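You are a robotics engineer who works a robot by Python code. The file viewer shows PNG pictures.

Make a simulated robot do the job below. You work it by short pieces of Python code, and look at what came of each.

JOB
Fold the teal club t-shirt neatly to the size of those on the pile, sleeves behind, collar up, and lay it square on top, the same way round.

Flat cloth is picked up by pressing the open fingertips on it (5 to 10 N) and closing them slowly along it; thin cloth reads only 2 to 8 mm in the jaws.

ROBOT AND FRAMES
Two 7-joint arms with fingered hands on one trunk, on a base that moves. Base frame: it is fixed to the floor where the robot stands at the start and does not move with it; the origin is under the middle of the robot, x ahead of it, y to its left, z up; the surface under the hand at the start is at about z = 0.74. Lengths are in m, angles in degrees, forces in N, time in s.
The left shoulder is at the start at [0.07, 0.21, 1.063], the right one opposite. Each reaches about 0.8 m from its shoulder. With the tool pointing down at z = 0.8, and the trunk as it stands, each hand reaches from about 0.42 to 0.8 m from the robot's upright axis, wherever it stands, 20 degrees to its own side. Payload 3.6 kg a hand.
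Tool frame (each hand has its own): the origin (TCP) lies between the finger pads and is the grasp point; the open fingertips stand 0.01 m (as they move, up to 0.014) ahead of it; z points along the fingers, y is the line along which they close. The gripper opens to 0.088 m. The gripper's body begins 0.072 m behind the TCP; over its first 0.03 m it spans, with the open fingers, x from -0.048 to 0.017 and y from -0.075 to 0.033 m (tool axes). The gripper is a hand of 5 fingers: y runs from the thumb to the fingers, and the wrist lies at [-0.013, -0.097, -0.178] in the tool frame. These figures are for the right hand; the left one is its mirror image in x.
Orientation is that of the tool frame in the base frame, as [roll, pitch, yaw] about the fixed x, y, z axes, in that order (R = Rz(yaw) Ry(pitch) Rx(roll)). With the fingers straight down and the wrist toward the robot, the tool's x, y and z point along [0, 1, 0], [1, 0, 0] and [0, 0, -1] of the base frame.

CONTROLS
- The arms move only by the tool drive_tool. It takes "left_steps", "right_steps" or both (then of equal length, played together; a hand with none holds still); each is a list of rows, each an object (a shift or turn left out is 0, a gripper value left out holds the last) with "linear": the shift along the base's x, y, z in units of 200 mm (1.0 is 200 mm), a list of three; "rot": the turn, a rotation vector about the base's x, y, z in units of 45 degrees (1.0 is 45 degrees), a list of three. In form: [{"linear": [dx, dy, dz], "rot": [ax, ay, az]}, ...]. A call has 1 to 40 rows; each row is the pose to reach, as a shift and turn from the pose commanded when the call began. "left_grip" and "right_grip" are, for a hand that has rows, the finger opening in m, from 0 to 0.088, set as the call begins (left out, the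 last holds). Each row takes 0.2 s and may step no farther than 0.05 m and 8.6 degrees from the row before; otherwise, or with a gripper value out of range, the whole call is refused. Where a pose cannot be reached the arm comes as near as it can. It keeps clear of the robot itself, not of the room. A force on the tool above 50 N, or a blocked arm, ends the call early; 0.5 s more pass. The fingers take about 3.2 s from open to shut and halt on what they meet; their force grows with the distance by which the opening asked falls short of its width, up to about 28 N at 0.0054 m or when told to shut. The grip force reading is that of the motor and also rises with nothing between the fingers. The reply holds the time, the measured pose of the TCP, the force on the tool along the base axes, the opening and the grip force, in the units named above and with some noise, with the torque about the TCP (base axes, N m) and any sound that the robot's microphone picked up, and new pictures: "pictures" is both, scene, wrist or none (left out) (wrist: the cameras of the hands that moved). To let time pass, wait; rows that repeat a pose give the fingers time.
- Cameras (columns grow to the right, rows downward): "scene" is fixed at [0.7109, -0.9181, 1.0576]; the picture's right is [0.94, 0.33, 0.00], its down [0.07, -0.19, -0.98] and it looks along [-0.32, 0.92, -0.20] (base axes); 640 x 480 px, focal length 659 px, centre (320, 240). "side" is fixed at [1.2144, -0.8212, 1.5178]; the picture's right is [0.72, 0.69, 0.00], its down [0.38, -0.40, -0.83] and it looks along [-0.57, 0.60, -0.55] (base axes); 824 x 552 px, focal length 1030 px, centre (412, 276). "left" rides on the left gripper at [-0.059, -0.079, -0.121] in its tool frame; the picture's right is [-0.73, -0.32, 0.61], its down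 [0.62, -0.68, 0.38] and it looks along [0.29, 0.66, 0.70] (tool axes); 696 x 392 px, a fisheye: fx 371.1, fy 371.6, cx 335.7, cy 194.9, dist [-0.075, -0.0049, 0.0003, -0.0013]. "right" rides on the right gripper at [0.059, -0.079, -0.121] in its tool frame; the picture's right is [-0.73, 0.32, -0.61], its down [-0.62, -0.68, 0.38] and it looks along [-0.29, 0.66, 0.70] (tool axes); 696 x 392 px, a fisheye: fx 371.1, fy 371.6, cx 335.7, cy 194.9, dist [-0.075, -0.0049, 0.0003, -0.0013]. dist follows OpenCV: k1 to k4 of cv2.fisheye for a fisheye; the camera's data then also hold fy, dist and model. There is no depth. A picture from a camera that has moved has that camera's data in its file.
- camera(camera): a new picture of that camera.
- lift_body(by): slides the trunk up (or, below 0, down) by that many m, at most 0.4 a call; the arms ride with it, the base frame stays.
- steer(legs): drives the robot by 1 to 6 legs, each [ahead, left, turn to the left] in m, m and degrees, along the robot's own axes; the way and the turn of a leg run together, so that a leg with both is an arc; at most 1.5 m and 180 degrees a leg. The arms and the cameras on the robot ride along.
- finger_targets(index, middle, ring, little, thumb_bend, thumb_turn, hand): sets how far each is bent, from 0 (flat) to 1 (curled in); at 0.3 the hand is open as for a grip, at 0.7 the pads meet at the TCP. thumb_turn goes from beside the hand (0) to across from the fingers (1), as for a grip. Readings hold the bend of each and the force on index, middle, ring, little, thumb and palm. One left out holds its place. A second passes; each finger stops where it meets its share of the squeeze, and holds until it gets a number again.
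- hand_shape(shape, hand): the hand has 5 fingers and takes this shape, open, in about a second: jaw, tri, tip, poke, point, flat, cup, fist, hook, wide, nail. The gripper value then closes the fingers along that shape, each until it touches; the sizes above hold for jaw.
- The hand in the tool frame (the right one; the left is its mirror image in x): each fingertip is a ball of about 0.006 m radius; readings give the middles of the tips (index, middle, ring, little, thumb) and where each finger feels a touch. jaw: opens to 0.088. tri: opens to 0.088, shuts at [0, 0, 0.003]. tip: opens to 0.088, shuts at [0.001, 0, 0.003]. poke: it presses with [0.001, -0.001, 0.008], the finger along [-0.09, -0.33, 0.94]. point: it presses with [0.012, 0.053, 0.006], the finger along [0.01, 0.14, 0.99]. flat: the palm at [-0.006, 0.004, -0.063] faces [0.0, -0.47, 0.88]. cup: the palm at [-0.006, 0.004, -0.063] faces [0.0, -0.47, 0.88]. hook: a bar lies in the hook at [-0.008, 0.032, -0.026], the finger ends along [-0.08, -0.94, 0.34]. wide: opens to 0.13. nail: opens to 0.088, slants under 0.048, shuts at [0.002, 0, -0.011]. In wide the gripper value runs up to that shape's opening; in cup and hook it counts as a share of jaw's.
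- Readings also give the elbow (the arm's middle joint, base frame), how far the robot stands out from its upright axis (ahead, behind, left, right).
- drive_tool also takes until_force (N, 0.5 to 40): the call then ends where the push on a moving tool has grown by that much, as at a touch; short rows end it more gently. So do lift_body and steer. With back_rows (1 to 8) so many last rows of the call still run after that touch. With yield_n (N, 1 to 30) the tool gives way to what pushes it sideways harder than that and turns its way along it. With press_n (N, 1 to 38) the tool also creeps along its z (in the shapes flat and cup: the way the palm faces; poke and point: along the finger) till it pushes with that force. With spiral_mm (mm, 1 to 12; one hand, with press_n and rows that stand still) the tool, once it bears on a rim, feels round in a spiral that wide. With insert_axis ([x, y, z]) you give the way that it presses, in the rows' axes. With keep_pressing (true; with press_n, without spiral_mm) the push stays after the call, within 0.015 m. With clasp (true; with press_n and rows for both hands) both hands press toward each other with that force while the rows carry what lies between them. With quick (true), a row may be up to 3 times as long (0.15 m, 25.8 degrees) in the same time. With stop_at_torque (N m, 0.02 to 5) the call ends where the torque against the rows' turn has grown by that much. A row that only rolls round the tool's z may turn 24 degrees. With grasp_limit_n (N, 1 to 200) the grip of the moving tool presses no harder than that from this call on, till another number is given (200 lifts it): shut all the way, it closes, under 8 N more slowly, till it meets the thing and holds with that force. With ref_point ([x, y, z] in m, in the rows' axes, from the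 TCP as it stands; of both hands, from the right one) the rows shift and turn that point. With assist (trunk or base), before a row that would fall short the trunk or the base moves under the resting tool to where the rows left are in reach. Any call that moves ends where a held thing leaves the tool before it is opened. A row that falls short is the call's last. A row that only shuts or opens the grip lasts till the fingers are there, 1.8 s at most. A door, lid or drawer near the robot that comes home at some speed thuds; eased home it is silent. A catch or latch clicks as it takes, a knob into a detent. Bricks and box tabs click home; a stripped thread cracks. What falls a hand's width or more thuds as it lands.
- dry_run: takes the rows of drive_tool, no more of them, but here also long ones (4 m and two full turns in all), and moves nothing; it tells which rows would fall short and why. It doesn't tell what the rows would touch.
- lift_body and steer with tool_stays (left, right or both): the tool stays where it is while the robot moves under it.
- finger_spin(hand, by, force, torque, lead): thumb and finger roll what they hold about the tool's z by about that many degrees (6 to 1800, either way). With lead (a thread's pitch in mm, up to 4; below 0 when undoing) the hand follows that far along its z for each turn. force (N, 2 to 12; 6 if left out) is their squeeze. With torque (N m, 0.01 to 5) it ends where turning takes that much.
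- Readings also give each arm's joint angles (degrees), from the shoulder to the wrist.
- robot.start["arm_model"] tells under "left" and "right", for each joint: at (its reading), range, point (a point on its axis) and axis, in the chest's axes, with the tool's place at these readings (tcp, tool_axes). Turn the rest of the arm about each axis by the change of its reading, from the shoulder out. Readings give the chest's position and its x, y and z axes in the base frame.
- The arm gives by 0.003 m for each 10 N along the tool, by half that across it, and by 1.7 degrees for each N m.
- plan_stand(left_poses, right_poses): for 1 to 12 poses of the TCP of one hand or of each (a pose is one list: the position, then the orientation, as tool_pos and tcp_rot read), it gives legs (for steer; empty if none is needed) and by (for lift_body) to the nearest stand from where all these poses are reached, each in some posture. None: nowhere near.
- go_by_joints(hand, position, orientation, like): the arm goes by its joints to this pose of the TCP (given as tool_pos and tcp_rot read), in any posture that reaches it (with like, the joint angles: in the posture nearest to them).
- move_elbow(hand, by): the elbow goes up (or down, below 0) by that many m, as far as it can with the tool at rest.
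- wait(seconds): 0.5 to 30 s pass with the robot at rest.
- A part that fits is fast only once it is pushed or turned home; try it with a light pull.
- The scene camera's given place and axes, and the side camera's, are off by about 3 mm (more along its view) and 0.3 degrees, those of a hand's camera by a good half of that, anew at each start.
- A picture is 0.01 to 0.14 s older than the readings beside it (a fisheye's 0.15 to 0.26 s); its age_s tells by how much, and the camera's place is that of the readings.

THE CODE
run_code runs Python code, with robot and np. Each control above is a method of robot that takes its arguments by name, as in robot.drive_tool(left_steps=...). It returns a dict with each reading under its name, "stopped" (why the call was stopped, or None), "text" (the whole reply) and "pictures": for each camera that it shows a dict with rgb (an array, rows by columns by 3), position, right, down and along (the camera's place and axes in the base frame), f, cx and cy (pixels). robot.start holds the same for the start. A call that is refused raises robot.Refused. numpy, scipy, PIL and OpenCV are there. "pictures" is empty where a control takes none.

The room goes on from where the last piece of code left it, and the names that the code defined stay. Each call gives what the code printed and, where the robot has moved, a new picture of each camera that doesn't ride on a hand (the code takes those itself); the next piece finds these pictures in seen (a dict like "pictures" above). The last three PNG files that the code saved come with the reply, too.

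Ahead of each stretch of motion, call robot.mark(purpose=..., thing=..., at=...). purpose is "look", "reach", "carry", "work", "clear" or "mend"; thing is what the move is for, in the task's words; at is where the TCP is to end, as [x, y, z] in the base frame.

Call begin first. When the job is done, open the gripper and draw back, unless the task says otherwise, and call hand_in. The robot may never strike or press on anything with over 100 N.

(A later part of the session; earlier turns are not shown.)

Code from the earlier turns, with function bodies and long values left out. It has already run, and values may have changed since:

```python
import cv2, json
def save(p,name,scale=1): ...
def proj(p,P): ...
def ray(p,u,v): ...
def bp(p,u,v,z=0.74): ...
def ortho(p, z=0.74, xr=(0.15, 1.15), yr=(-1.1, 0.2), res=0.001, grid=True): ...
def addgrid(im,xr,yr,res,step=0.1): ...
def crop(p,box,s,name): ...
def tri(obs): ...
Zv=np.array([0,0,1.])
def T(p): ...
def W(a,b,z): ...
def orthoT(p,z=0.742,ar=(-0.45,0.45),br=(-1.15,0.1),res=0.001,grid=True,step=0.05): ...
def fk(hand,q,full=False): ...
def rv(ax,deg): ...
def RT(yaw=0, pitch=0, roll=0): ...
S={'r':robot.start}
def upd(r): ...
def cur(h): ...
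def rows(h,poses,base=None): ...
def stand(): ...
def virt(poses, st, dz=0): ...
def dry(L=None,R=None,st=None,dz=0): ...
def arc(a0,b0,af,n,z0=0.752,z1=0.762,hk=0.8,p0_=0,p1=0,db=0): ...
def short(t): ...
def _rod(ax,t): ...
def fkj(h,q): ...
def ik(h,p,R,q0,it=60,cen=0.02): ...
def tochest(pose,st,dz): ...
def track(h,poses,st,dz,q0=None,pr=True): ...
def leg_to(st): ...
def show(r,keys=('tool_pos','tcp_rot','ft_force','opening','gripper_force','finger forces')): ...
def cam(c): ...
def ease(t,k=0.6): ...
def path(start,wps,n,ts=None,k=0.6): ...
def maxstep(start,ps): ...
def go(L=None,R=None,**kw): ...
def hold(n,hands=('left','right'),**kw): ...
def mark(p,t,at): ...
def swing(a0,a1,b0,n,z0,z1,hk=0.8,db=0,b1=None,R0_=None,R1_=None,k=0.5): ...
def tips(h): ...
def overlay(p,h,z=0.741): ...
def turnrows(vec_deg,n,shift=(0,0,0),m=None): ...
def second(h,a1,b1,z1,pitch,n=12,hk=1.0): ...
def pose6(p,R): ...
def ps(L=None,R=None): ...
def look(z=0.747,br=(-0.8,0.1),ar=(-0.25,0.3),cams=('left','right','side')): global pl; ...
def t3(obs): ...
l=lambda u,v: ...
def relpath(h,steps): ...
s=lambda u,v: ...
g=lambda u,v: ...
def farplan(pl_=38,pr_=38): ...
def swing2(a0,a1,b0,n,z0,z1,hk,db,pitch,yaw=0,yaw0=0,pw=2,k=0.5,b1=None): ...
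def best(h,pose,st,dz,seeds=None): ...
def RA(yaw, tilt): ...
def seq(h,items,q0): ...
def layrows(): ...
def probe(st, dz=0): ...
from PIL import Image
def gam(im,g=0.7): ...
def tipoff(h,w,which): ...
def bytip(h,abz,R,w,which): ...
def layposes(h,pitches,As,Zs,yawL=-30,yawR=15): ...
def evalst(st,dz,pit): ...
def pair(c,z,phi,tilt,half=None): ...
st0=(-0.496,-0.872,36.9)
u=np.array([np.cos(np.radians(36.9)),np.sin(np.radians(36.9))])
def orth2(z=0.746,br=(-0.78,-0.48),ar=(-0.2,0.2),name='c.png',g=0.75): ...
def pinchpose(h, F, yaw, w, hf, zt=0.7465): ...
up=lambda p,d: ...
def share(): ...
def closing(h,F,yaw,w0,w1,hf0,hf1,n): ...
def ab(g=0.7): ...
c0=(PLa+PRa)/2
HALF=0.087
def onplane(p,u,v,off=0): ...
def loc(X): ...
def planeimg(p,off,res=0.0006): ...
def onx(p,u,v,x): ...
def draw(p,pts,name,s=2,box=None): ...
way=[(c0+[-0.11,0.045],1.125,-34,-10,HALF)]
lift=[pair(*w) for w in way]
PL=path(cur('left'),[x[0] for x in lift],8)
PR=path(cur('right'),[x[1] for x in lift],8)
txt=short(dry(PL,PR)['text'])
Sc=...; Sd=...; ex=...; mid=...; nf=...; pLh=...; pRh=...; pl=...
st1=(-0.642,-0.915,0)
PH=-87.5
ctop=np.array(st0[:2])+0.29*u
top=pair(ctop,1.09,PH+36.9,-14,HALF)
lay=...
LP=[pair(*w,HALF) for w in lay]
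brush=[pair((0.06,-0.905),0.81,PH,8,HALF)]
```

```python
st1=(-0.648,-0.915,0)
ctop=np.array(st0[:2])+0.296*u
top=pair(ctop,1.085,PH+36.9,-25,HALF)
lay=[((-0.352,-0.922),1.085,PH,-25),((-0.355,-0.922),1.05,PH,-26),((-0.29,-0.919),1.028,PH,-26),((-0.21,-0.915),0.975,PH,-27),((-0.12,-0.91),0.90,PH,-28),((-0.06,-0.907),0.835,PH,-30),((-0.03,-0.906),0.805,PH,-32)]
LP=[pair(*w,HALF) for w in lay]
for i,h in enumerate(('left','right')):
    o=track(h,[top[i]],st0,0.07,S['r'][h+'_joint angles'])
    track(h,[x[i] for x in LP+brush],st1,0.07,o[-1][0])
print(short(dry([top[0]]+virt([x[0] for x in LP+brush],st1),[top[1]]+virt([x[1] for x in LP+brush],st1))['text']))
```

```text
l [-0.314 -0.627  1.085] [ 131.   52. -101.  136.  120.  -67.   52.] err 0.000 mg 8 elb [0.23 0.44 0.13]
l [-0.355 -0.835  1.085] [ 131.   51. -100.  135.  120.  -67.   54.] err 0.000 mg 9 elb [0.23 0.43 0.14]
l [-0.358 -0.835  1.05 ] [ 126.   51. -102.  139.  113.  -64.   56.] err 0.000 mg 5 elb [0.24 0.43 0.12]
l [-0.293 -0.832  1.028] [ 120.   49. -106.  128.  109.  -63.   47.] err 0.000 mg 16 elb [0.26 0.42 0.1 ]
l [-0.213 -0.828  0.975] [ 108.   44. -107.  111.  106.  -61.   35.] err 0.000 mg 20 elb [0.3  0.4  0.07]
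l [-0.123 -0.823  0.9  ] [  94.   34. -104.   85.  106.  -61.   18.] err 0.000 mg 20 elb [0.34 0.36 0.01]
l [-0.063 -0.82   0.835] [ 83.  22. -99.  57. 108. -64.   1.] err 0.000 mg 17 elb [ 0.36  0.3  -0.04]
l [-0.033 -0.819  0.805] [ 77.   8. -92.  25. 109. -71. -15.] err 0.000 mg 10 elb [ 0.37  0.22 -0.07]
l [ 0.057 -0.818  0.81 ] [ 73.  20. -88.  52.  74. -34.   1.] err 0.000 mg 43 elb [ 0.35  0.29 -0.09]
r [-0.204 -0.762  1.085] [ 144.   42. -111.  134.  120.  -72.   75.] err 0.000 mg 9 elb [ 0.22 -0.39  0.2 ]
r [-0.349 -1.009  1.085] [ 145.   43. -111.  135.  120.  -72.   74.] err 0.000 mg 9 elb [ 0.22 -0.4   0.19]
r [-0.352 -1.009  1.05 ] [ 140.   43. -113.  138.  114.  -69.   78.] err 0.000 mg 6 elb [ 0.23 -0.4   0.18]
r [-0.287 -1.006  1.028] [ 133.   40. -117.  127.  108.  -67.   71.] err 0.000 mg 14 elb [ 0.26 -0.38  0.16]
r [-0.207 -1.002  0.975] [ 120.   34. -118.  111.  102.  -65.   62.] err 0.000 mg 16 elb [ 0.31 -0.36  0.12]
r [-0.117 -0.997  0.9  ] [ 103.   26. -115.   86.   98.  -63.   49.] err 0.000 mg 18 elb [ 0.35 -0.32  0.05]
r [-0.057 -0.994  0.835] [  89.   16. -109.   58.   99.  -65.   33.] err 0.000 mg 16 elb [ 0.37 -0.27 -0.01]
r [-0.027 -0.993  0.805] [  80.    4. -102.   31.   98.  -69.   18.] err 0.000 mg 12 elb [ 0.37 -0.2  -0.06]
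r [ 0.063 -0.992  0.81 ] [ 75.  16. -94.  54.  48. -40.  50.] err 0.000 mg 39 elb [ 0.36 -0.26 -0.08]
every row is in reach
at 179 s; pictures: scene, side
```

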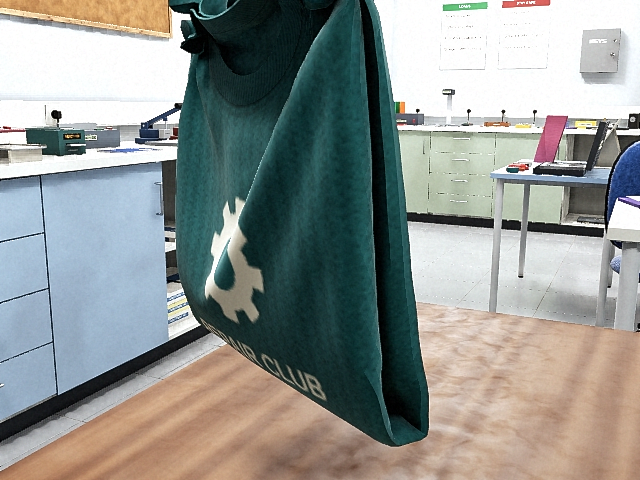

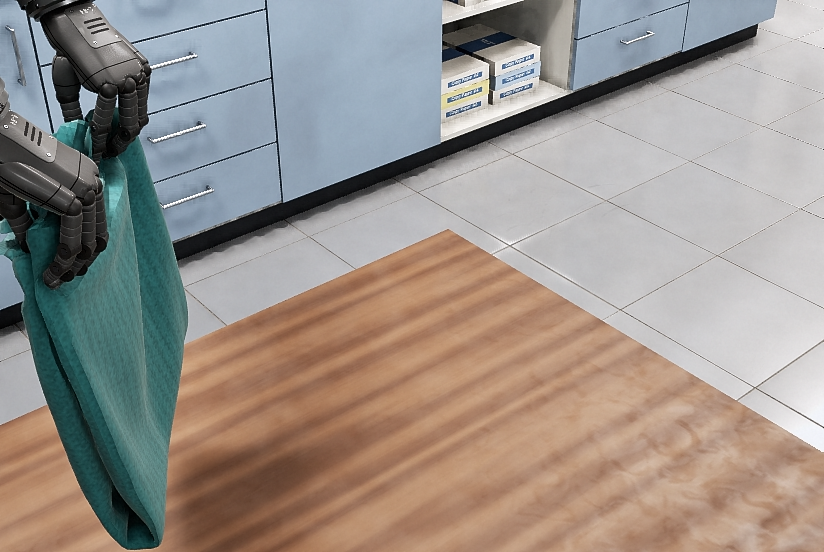

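```python
st1=(-0.645,-0.874,0)
def relto(c,stA,stB):
    d=np.array(c)-np.array(stA[:2]);f=np.radians(stB[2]-stA[2]);return np.array(stB[:2])+np.array([[np.cos(f),-np.sin(f)],[np.sin(f),np.cos(f)]])@d
ctop=relto((-0.35,-0.92),st1,st0);print(ctop)
top=pair(ctop,1.085,PH+36.9,-25,HALF)
for i,h in enumerate(('left','right')):
    o=track(h,[top[i]],st0,0.07,S['r'][h+'_joint angles'],pr=False)
    o+=track(h,[x[i] for x in LP+brush],st1,0.07,o[-1][0],pr=False)
    print([(round(float(x[1]),3),round(x[2])) for x in o])
PL=path(cur('left'),[top[0]],13);PR=path(cur('right'),[top[1]],13)
print(maxstep(cur('left'),PL),maxstep(cur('right'),PR))
print(short(dry(PL+virt([x[0] for x in LP+brush],st1),PR+virt([x[1] for x in LP+brush],st1))['text']))
print([round(float(np.linalg.norm(a[0]-b[0])),3) for a,b in zip(PL,PR)])
```

```text
[-0.2325 -0.7317]
[(0.0, 11), (0.0, 11), (0.0, 7), (0.0, 18), (0.0, 21), (0.0, 21), (0.0, 18), (0.0, 10), (0.0, 38)]
[(0.0, 5), (0.0, 5), (0.0, 3), (0.0, 11), (0.0, 15), (0.0, 17), (0.0, 17), (0.0, 13), (0.0, 43)]
(np.float64(0.0167), np.float64(2.3)) (np.float64(0.0217), np.float64(2.3))
every row is in reach
[0.174, 0.173, 0.173, 0.173, 0.172, 0.172, 0.172, 0.172, 0.173, 0.173, 0.173, 0.174, 0.174]
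at 179 s; pictures: scene, side
```

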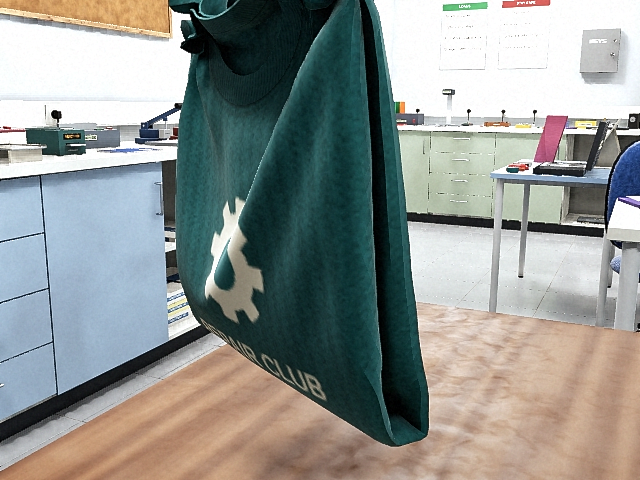

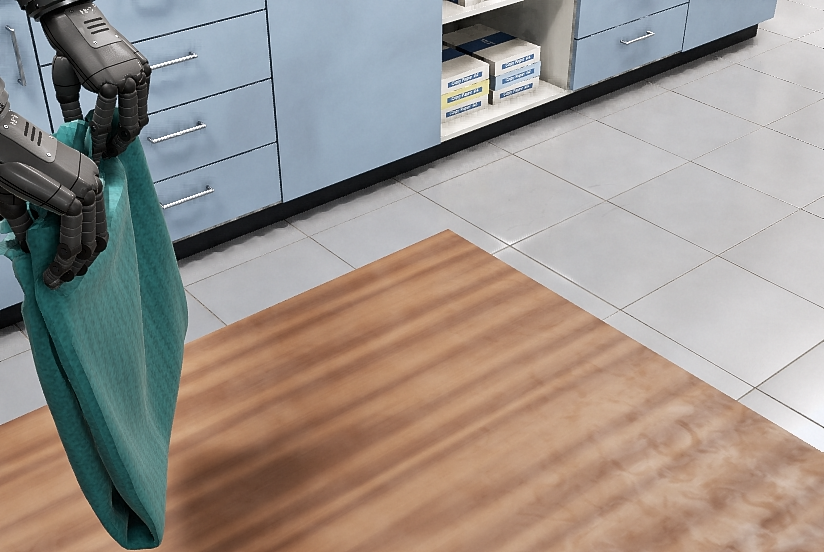

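```python
mark('carry','folded t-shirt',LP[-1][1][0])
r=go(PL,PR)
if r['stopped'] is None:
    r=upd(robot.steer(legs=[leg_to(st1)]));show(r)
pl={c:cam(c) for c in ['left','right','side','scene']}
def setframe():
    global pLh,pRh,mid,ex,nf
    pLh,pRh=cur('left')[0],cur('right')[0];mid=(pLh+pRh)/2;ex=(pRh-pLh);ex/=np.linalg.norm(ex);nf=np.cross(ex,Zv)
setframe()
PILE=[(0.010,-0.762),(-0.305,-0.776),(-0.311,-1.047),(0.022,-1.038),(0.010,-0.762)]
def pileline(z=0.772):
    out=[]
    for (a0,b0),(a1,b1) in zip(PILE[:-1],PILE[1:]): out+=[W(a0+(a1-a0)*t,b0+(b1-b0)*t,z) for t in np.linspace(0,1,15)]
    return out
pts=[(pileline(),(255,255,0))]
draw(pl['left'],pts,'a.png');draw(pl['right'],pts,'b.png')
print(T(pl['left']['position']),T(pl['right']['position']))
```

```text
t 182.4 stopped None stand [-0.496 -0.872] 36.9 chest z 1.1278
left T [-0.2877 -0.6644  1.0851] rot [-12.8  21.2   3.3] F [0.6, -0.7, 0.3] op 0.0 gf 19.6 ff [0.1, 0.1, 0.0, 0.0, 0.0, 0.0] q [ 132.   42. -100.  133.  120.  -63.   58.]
right T [-0.1773 -0.7992  1.0858] rot [-4.2 25.  45.4] F [-0.6, 1.5, -0.5] op 0.0003 gf 20.2 ff [0.0, 0.0, 0.0, 0.1, 0.1, 0.0] q [ 152.   51. -118.  136.  121.  -74.   67.]
t 184.6 stopped None stand [-0.651 -0.874] 1.1 chest z 1.1278
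left T [-0.3541 -0.8325  1.0845] rot [ -5.8  24.6 -32.2] F [-0.4, -0.8, 0.1] op 0.0 gf 20.0 ff [0.0, 0.1, 0.0, 0.1, 0.0, 0.0] q [ 132.   42. -100.  133.  120.  -63.   58.]
right T [-0.3445 -1.0062  1.0847] rot [ 3.7 24.8 10. ] F [-0.6, 2.0, -0.5] op 0.0003 gf 20.4 ff [0.0, 0.0, 0.1, 0.1, 0.1, 0.1] q [ 152.   50. -118.  136.  121.  -74.   67.]
[-0.3922 -0.8354  1.2351] [-0.3739 -0.9596  1.2311]
at 185 s; pictures: scene, side, a.png, b.png
```

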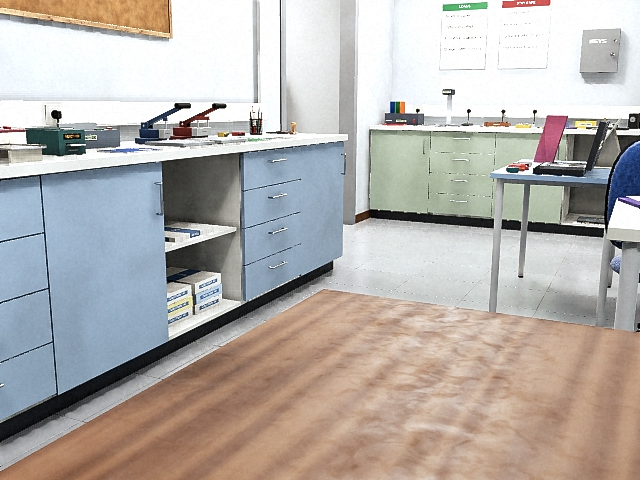

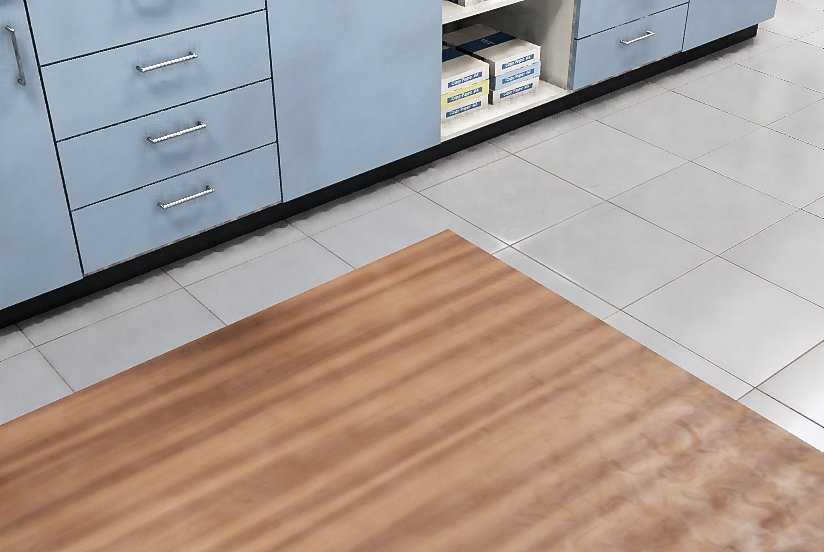

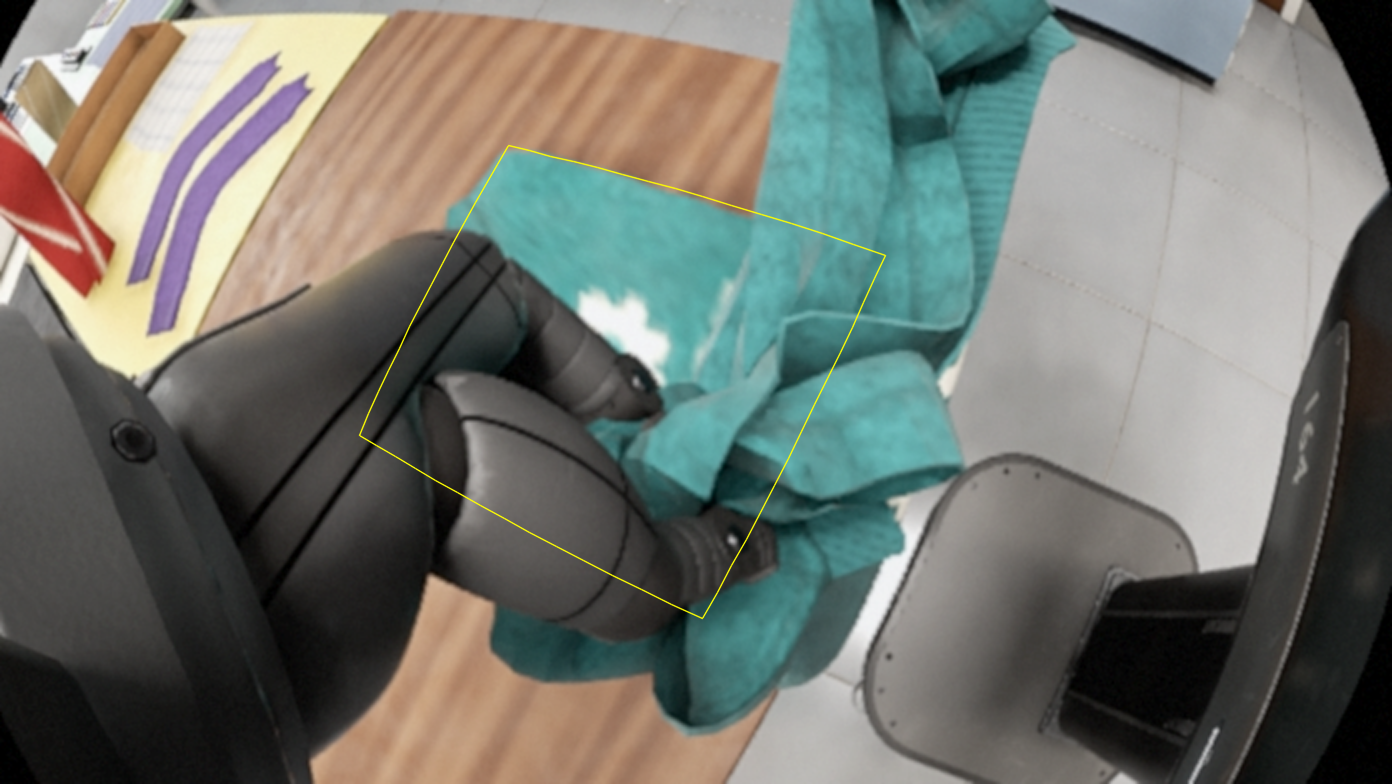

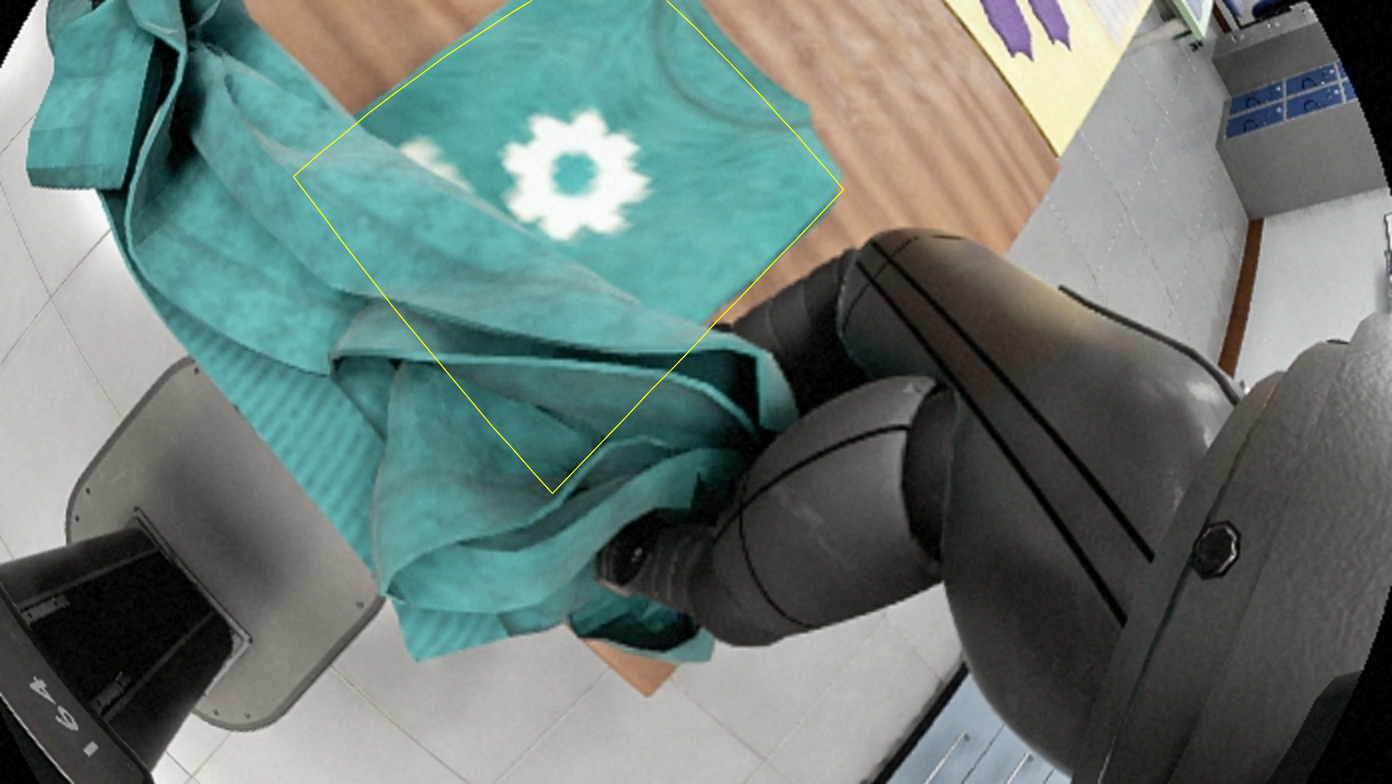

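```python
PH=-87.5
lay1=[((-0.356,-0.921),1.05,PH,-27),((-0.348,-0.921),1.031,PH,-28),((-0.27,-0.918),1.02,PH,-28),((-0.21,-0.915),0.997,PH,-28),((-0.17,-0.913),0.972,PH,-28)]
Q=[pair(*w,HALF) for w in lay1]
PL=path(cur('left'),[x[0] for x in Q],22,k=0.3);PR=path(cur('right'),[x[1] for x in Q],22,k=0.3)
print(maxstep(cur('left'),PL),maxstep(cur('right'),PR))
txt=short(dry(PL,PR)['text']);print(txt)
if 'every row' in txt:
    r=go(PL,PR)
    pl={c:cam(c) for c in ['left','right','side','scene']}
    setframe()
    draw(pl['left'],pts,'a.png');draw(pl['right'],pts,'b.png')
```

```text
(np.float64(0.0164), np.float64(0.5)) (np.float64(0.0164), np.float64(0.5))
every row is in reach
t 191.5 stopped None stand [-0.651 -0.874] 1.1 chest z 1.1271
left T [-0.175  -0.8262  0.9719] rot [ -6.3  27.5 -32.8] F [-0.6, -0.5, 1.1] op 0.0 gf 19.8 ff [0.1, 0.0, 0.0, 0.1, 0.0, 0.0] q [ 109.   32. -109.   98.  112.  -60.   30.]
right T [-0.1679 -1.      0.9721] rot [ 4.6 27.5  9.2] F [-0.2, 1.7, -0.2] op 0.0003 gf 19.8 ff [0.0, 0.0, 0.0, 0.1, 0.0, 0.0] q [ 124.   36. -126.  104.  108.  -62.   51.]
at 192 s; pictures: scene, side, a.png, b.png
```

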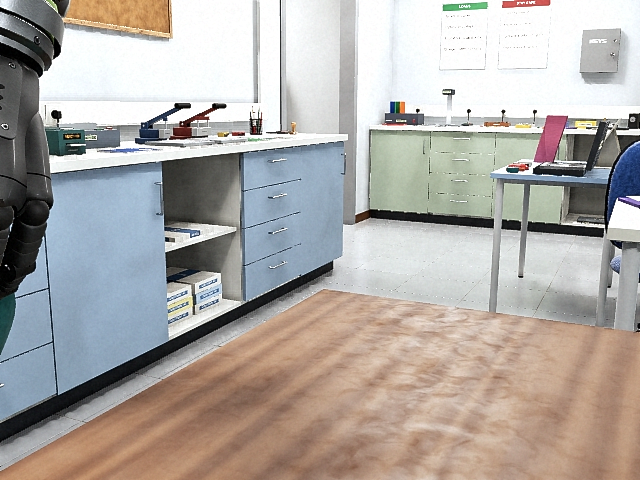

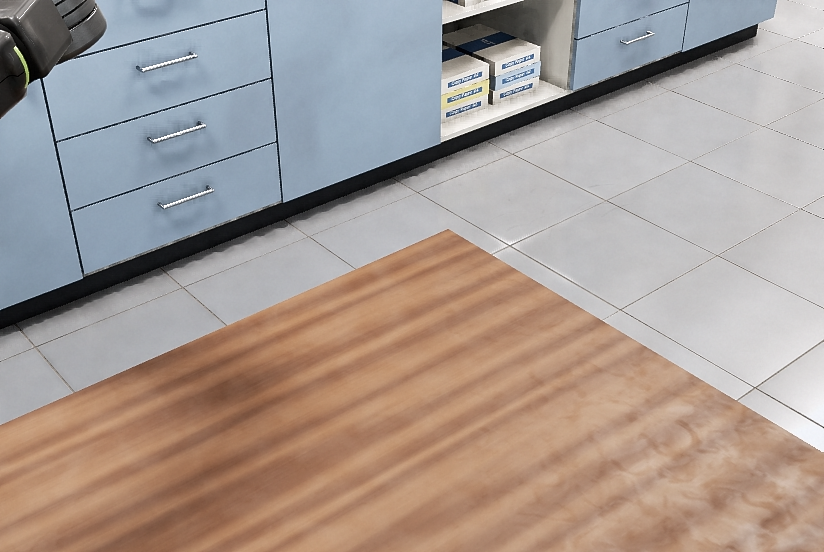

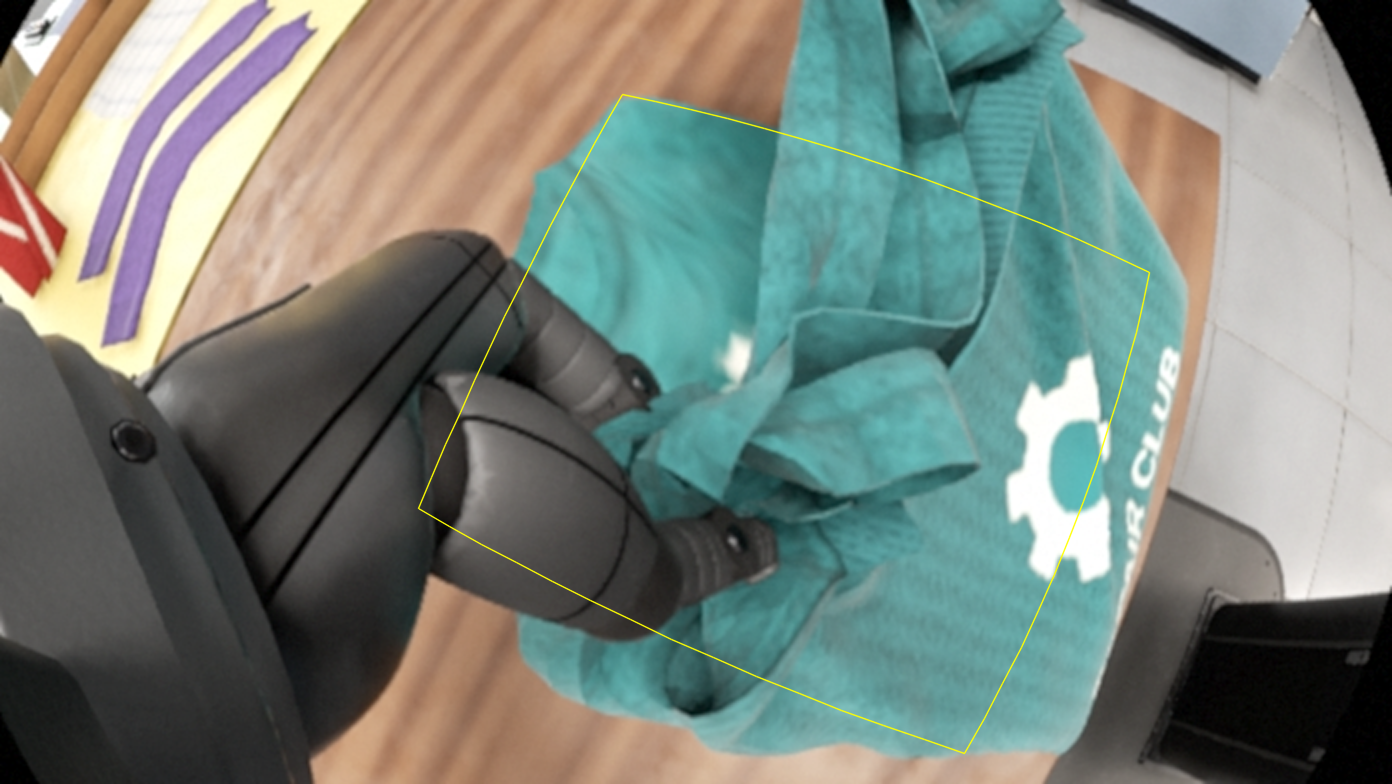

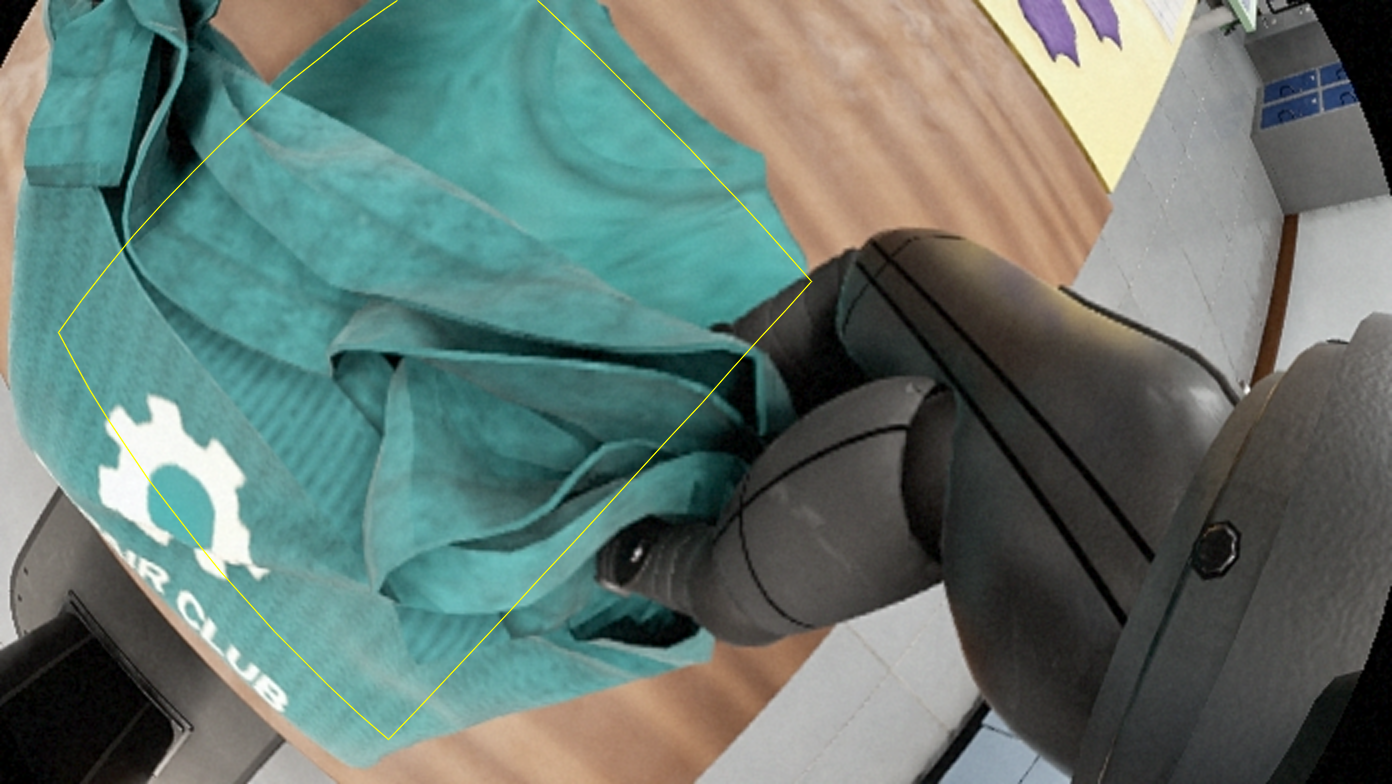

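```python
Lc,Rc=pl['left'],pl['right']
print('B',t3([(Lc,1170/2,362/2),(Rc,276/2,698/2)]))
print('C',t3([(Lc,1143/2,465/2),(Rc,190/2,606/2)]))
print('gear',t3([(Lc,1080/2,465/2),(Rc,181/2,503/2)]))
print('right corner',t3([(Lc,1187/2,292/2),(Rc,352/2,767/2)]))
print('left corner',t3([(Lc,1072/2,748/2),(Rc,12/2,400/2)]))
Image.fromarray(gam(np.hstack([orthoT(pl[c],z=0.785,br=(-1.12,-0.7),ar=(-0.42,0.1),res=0.0006,step=0.05) for c in ('left','right')]),0.8)).save('a.png')
```

```text
B (array([-0.3266, -0.9895,  0.7967]), array([0.0001, 0.0001]))
C (array([-0.3241, -0.9323,  0.8012]), array([0.0004, 0.0004]))
gear (array([-0.2783, -0.9064,  0.8461]), array([0.0012, 0.0012]))
right corner (array([-0.3345, -1.0416,  0.7813]), array([0.0003, 0.0003]))
left corner (array([-0.3355, -0.8008,  0.8206]), array([0.0032, 0.0032]))
at 192 s; pictures: a.png
```

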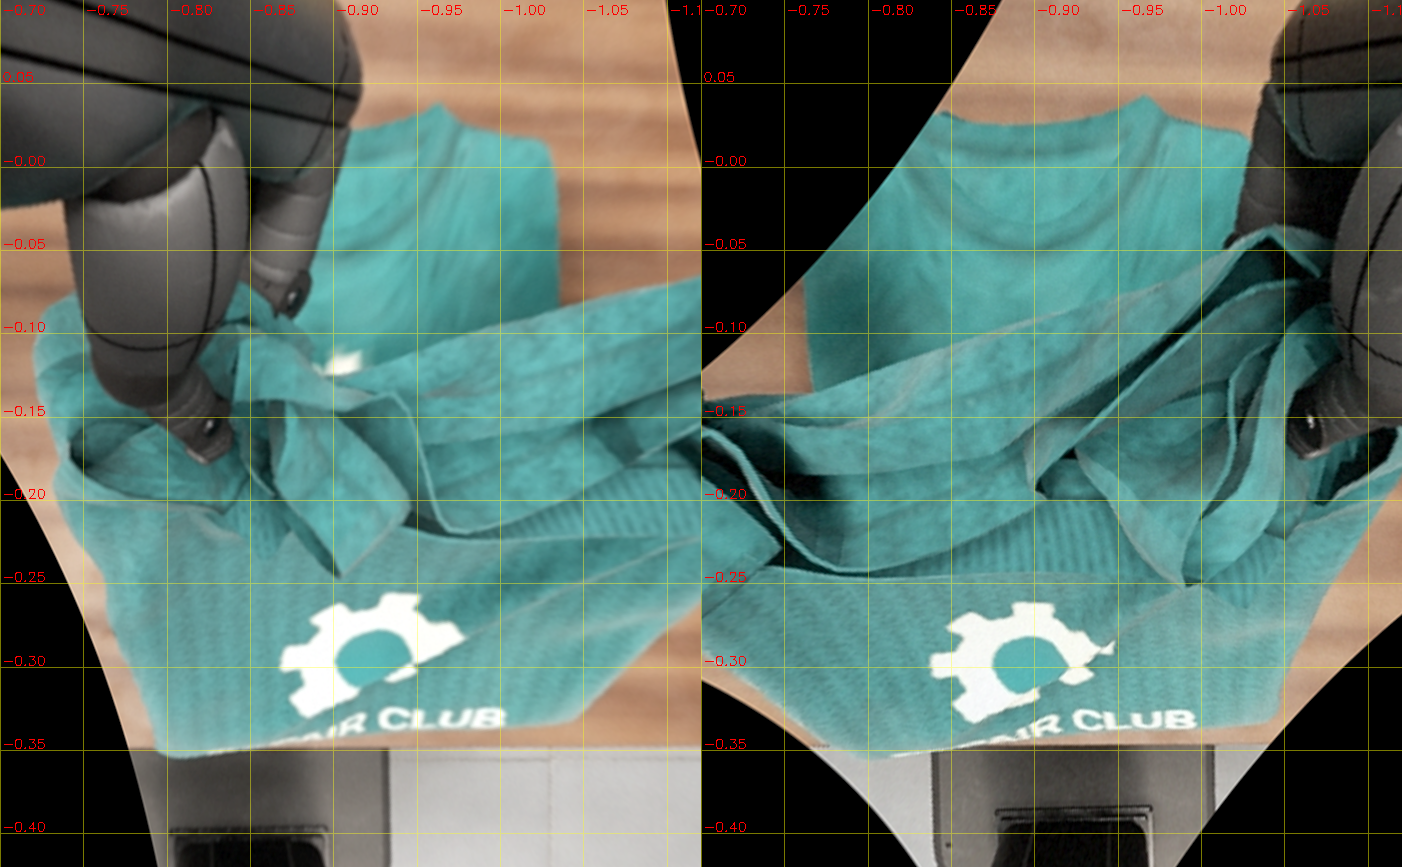

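```python
lay2=[((-0.128,-0.911),0.94,PH,-28),((-0.085,-0.908),0.89,PH,-29),((-0.055,-0.906),0.845,PH,-30)]
Q=[pair(*w,HALF) for w in lay2]
PL=path(cur('left'),[x[0] for x in Q],14,k=0.4);PR=path(cur('right'),[x[1] for x in Q],14,k=0.4)
txt=short(dry(PL,PR)['text']);print(txt)
def orthP(z=0.79,name='c.png',ar=(-0.40,0.12),br=(-1.12,-0.7)):
    ims=[]
    for c in ('left','right'):
        im=gam(orthoT(pl[c],z=z,br=br,ar=ar,res=0.0006,step=0.05),0.85).copy()
        cv2.polylines(im,[np.array([[(br[1]-b)/0.0006,(ar[1]-a)/0.0006] for a,b in PILE]).astype(np.int32)],False,(255,0,0),1,cv2.LINE_AA);ims.append(im)
    Image.fromarray(np.hstack(ims)).save(name)
if 'every row' in txt:
    r=go(PL,PR)
    pl={c:cam(c) for c in ['left','right','side','scene']}
    draw(pl['left'],pts,'a.png');draw(pl['right'],pts,'b.png');orthP()
```

```text
every row is in reach
t 194.8 stopped None stand [-0.651 -0.874] 1.1 chest z 1.1282
left T [-0.0577 -0.8194  0.8448] rot [ -6.4  29.9 -32.7] F [-1.5, -0.4, 1.4] op 0.0 gf 20.0 ff [0.0, 0.0, 0.1, 0.0, 0.0, 0.0] q [  88.   15. -106.   53.  115.  -62.    2.]
right T [-0.0523 -0.9939  0.8451] rot [ 4.6 29.6  9.6] F [-0.6, 2.0, 0.4] op 0.0003 gf 19.7 ff [0.0, 0.1, 0.1, 0.0, 0.0, 0.1] q [  99.   20. -124.   64.  112.  -58.   30.]
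at 195 s; pictures: scene, side, a.png, b.png, c.png
```

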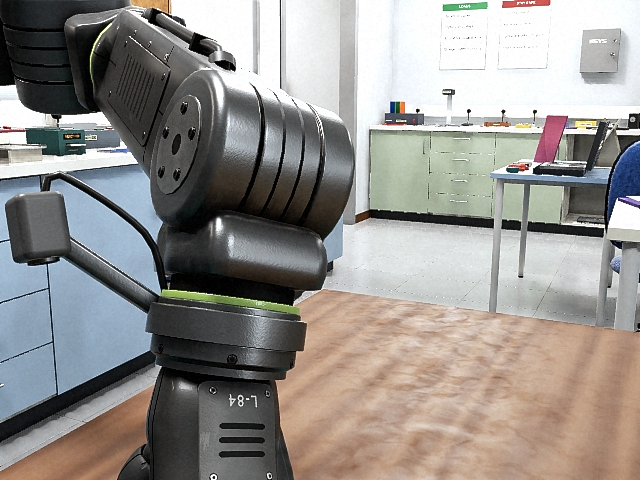

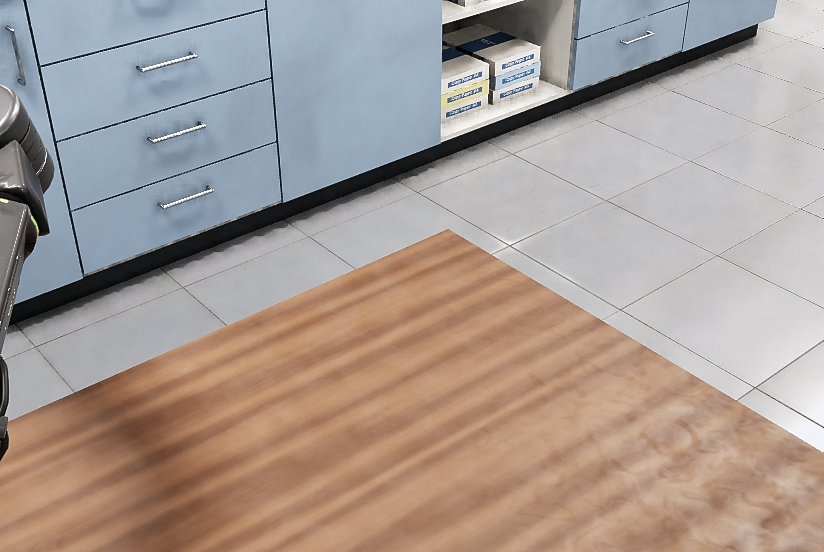

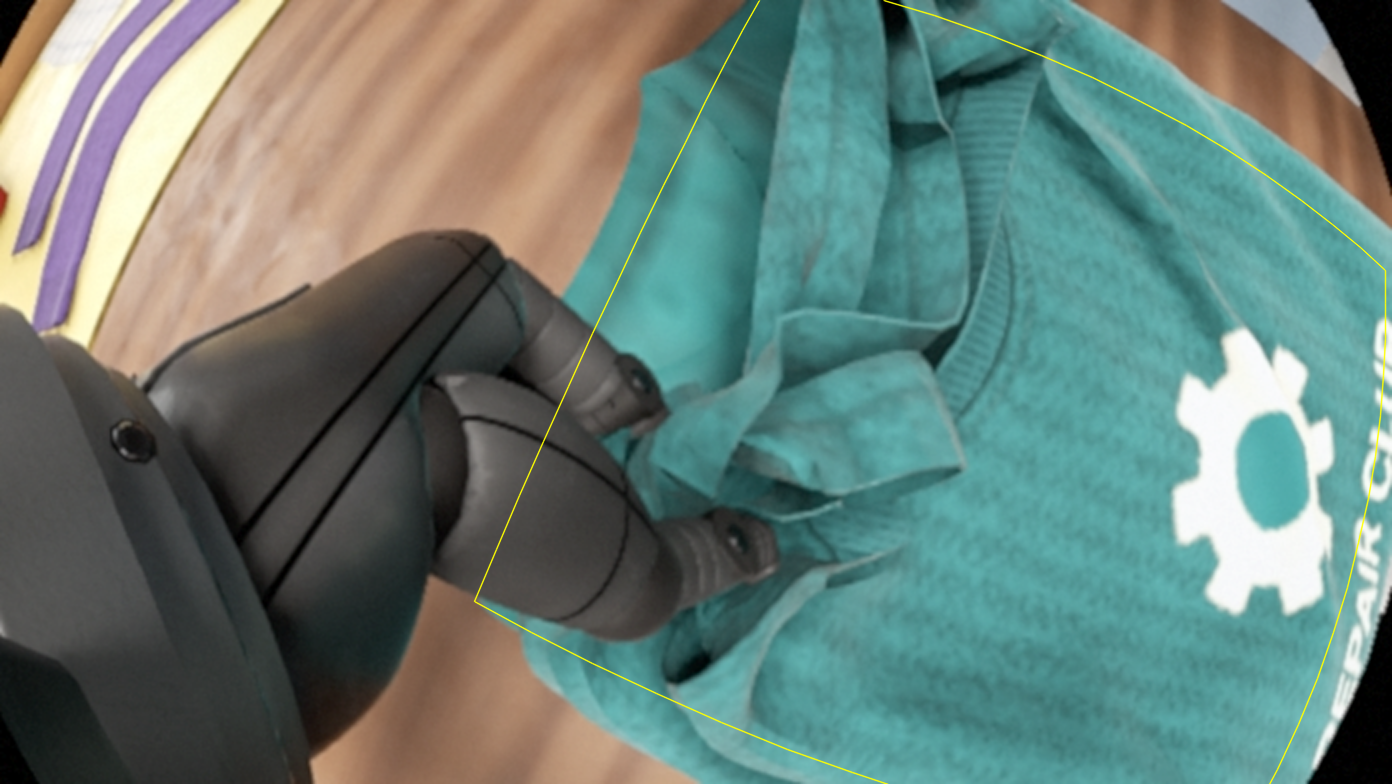

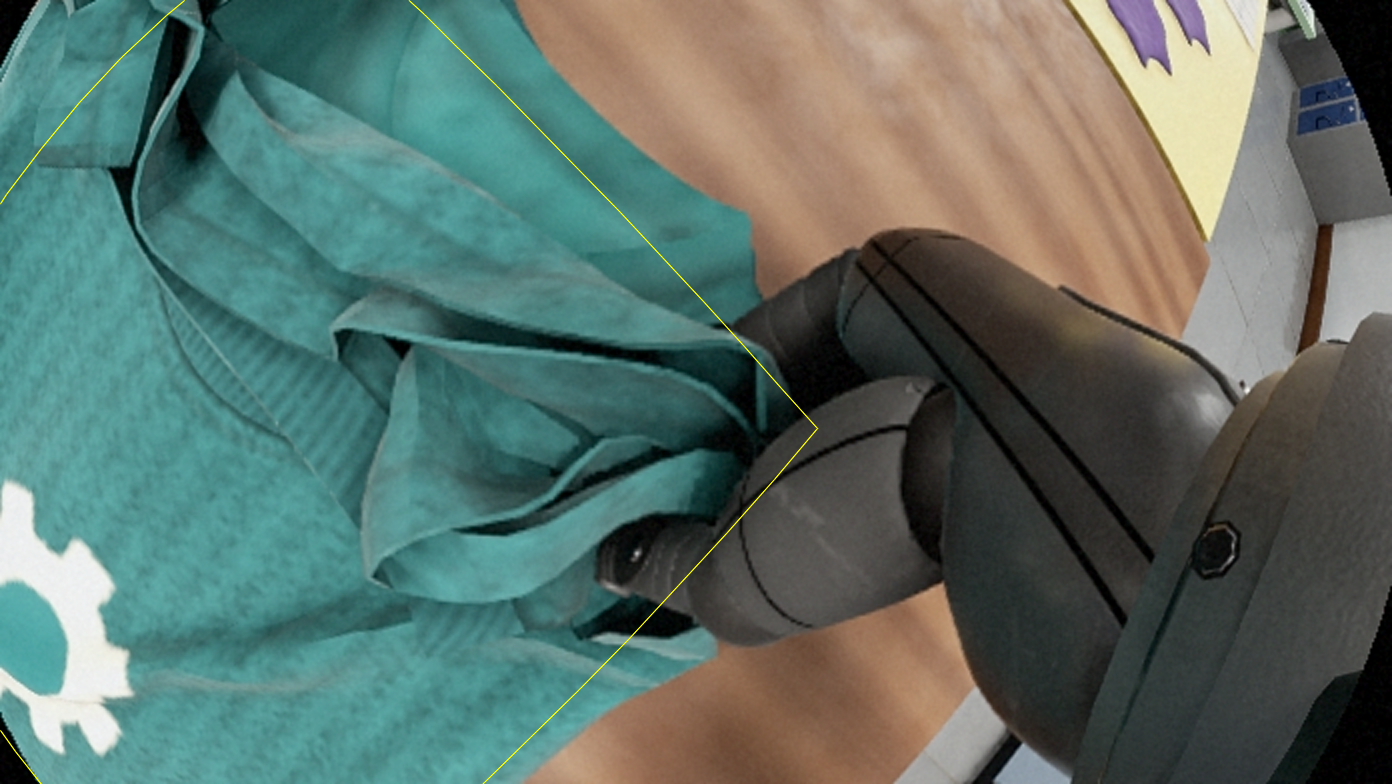

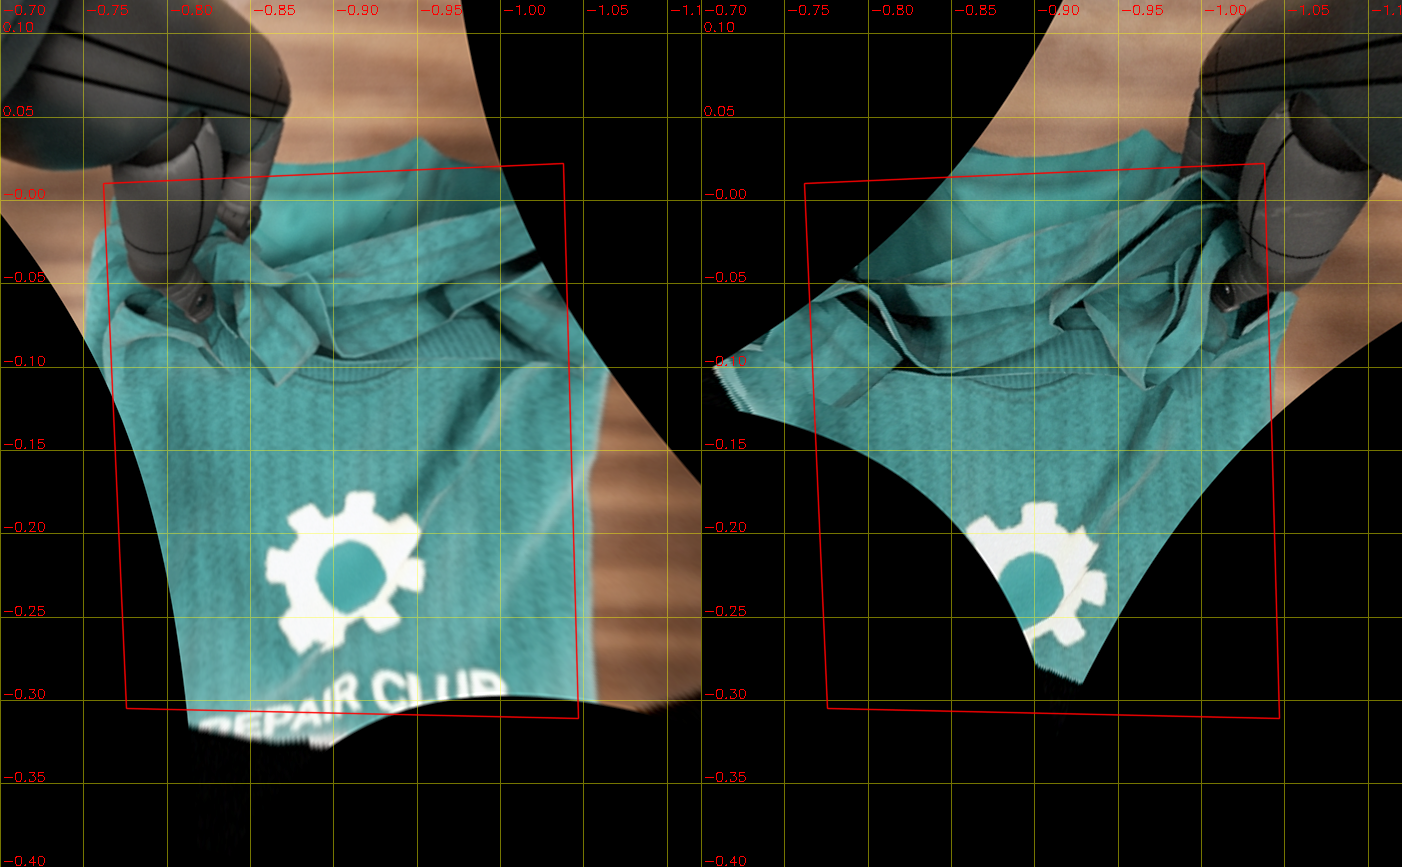

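```python
lay3=[((-0.028,-0.904),0.838,-90,-26),((-0.012,-0.903),0.822,-91.5,-22)]
Q=[pair(*w,0.088) for w in lay3]
PL=path(cur('left'),[x[0] for x in Q],10,k=0.4);PR=path(cur('right'),[x[1] for x in Q],10,k=0.4)
txt=short(dry(PL,PR)['text']);print(txt)
if 'every row' in txt:
    r=go(PL,PR)
    pl={c:cam(c) for c in ['left','right','side','scene']}
    draw(pl['left'],pts,'a.png');draw(pl['right'],pts,'b.png');orthP()
```

```text
every row is in reach
t 198.3 stopped None stand [-0.651 -0.874] 1.1 chest z 1.1283
left T [-0.0097 -0.8148  0.8221] rot [ -4.  22. -37.] F [-1.1, -0.7, 0.9] op 0.0 gf 20.1 ff [0.1, 0.0, 0.1, 0.0, 0.0, 0.0] q [  82.    6. -102.   33.  114.  -61.  -15.]
right T [-0.0144 -0.9906  0.8219] rot [ 4.  21.9  5.4] F [-0.7, 1.3, 0.8] op 0.0003 gf 19.8 ff [0.1, 0.0, 0.1, 0.0, 0.0, 0.1] q [  94.   17. -122.   58.  104.  -52.   35.]
at 198 s; pictures: scene, side, a.png, b.png, c.png
```

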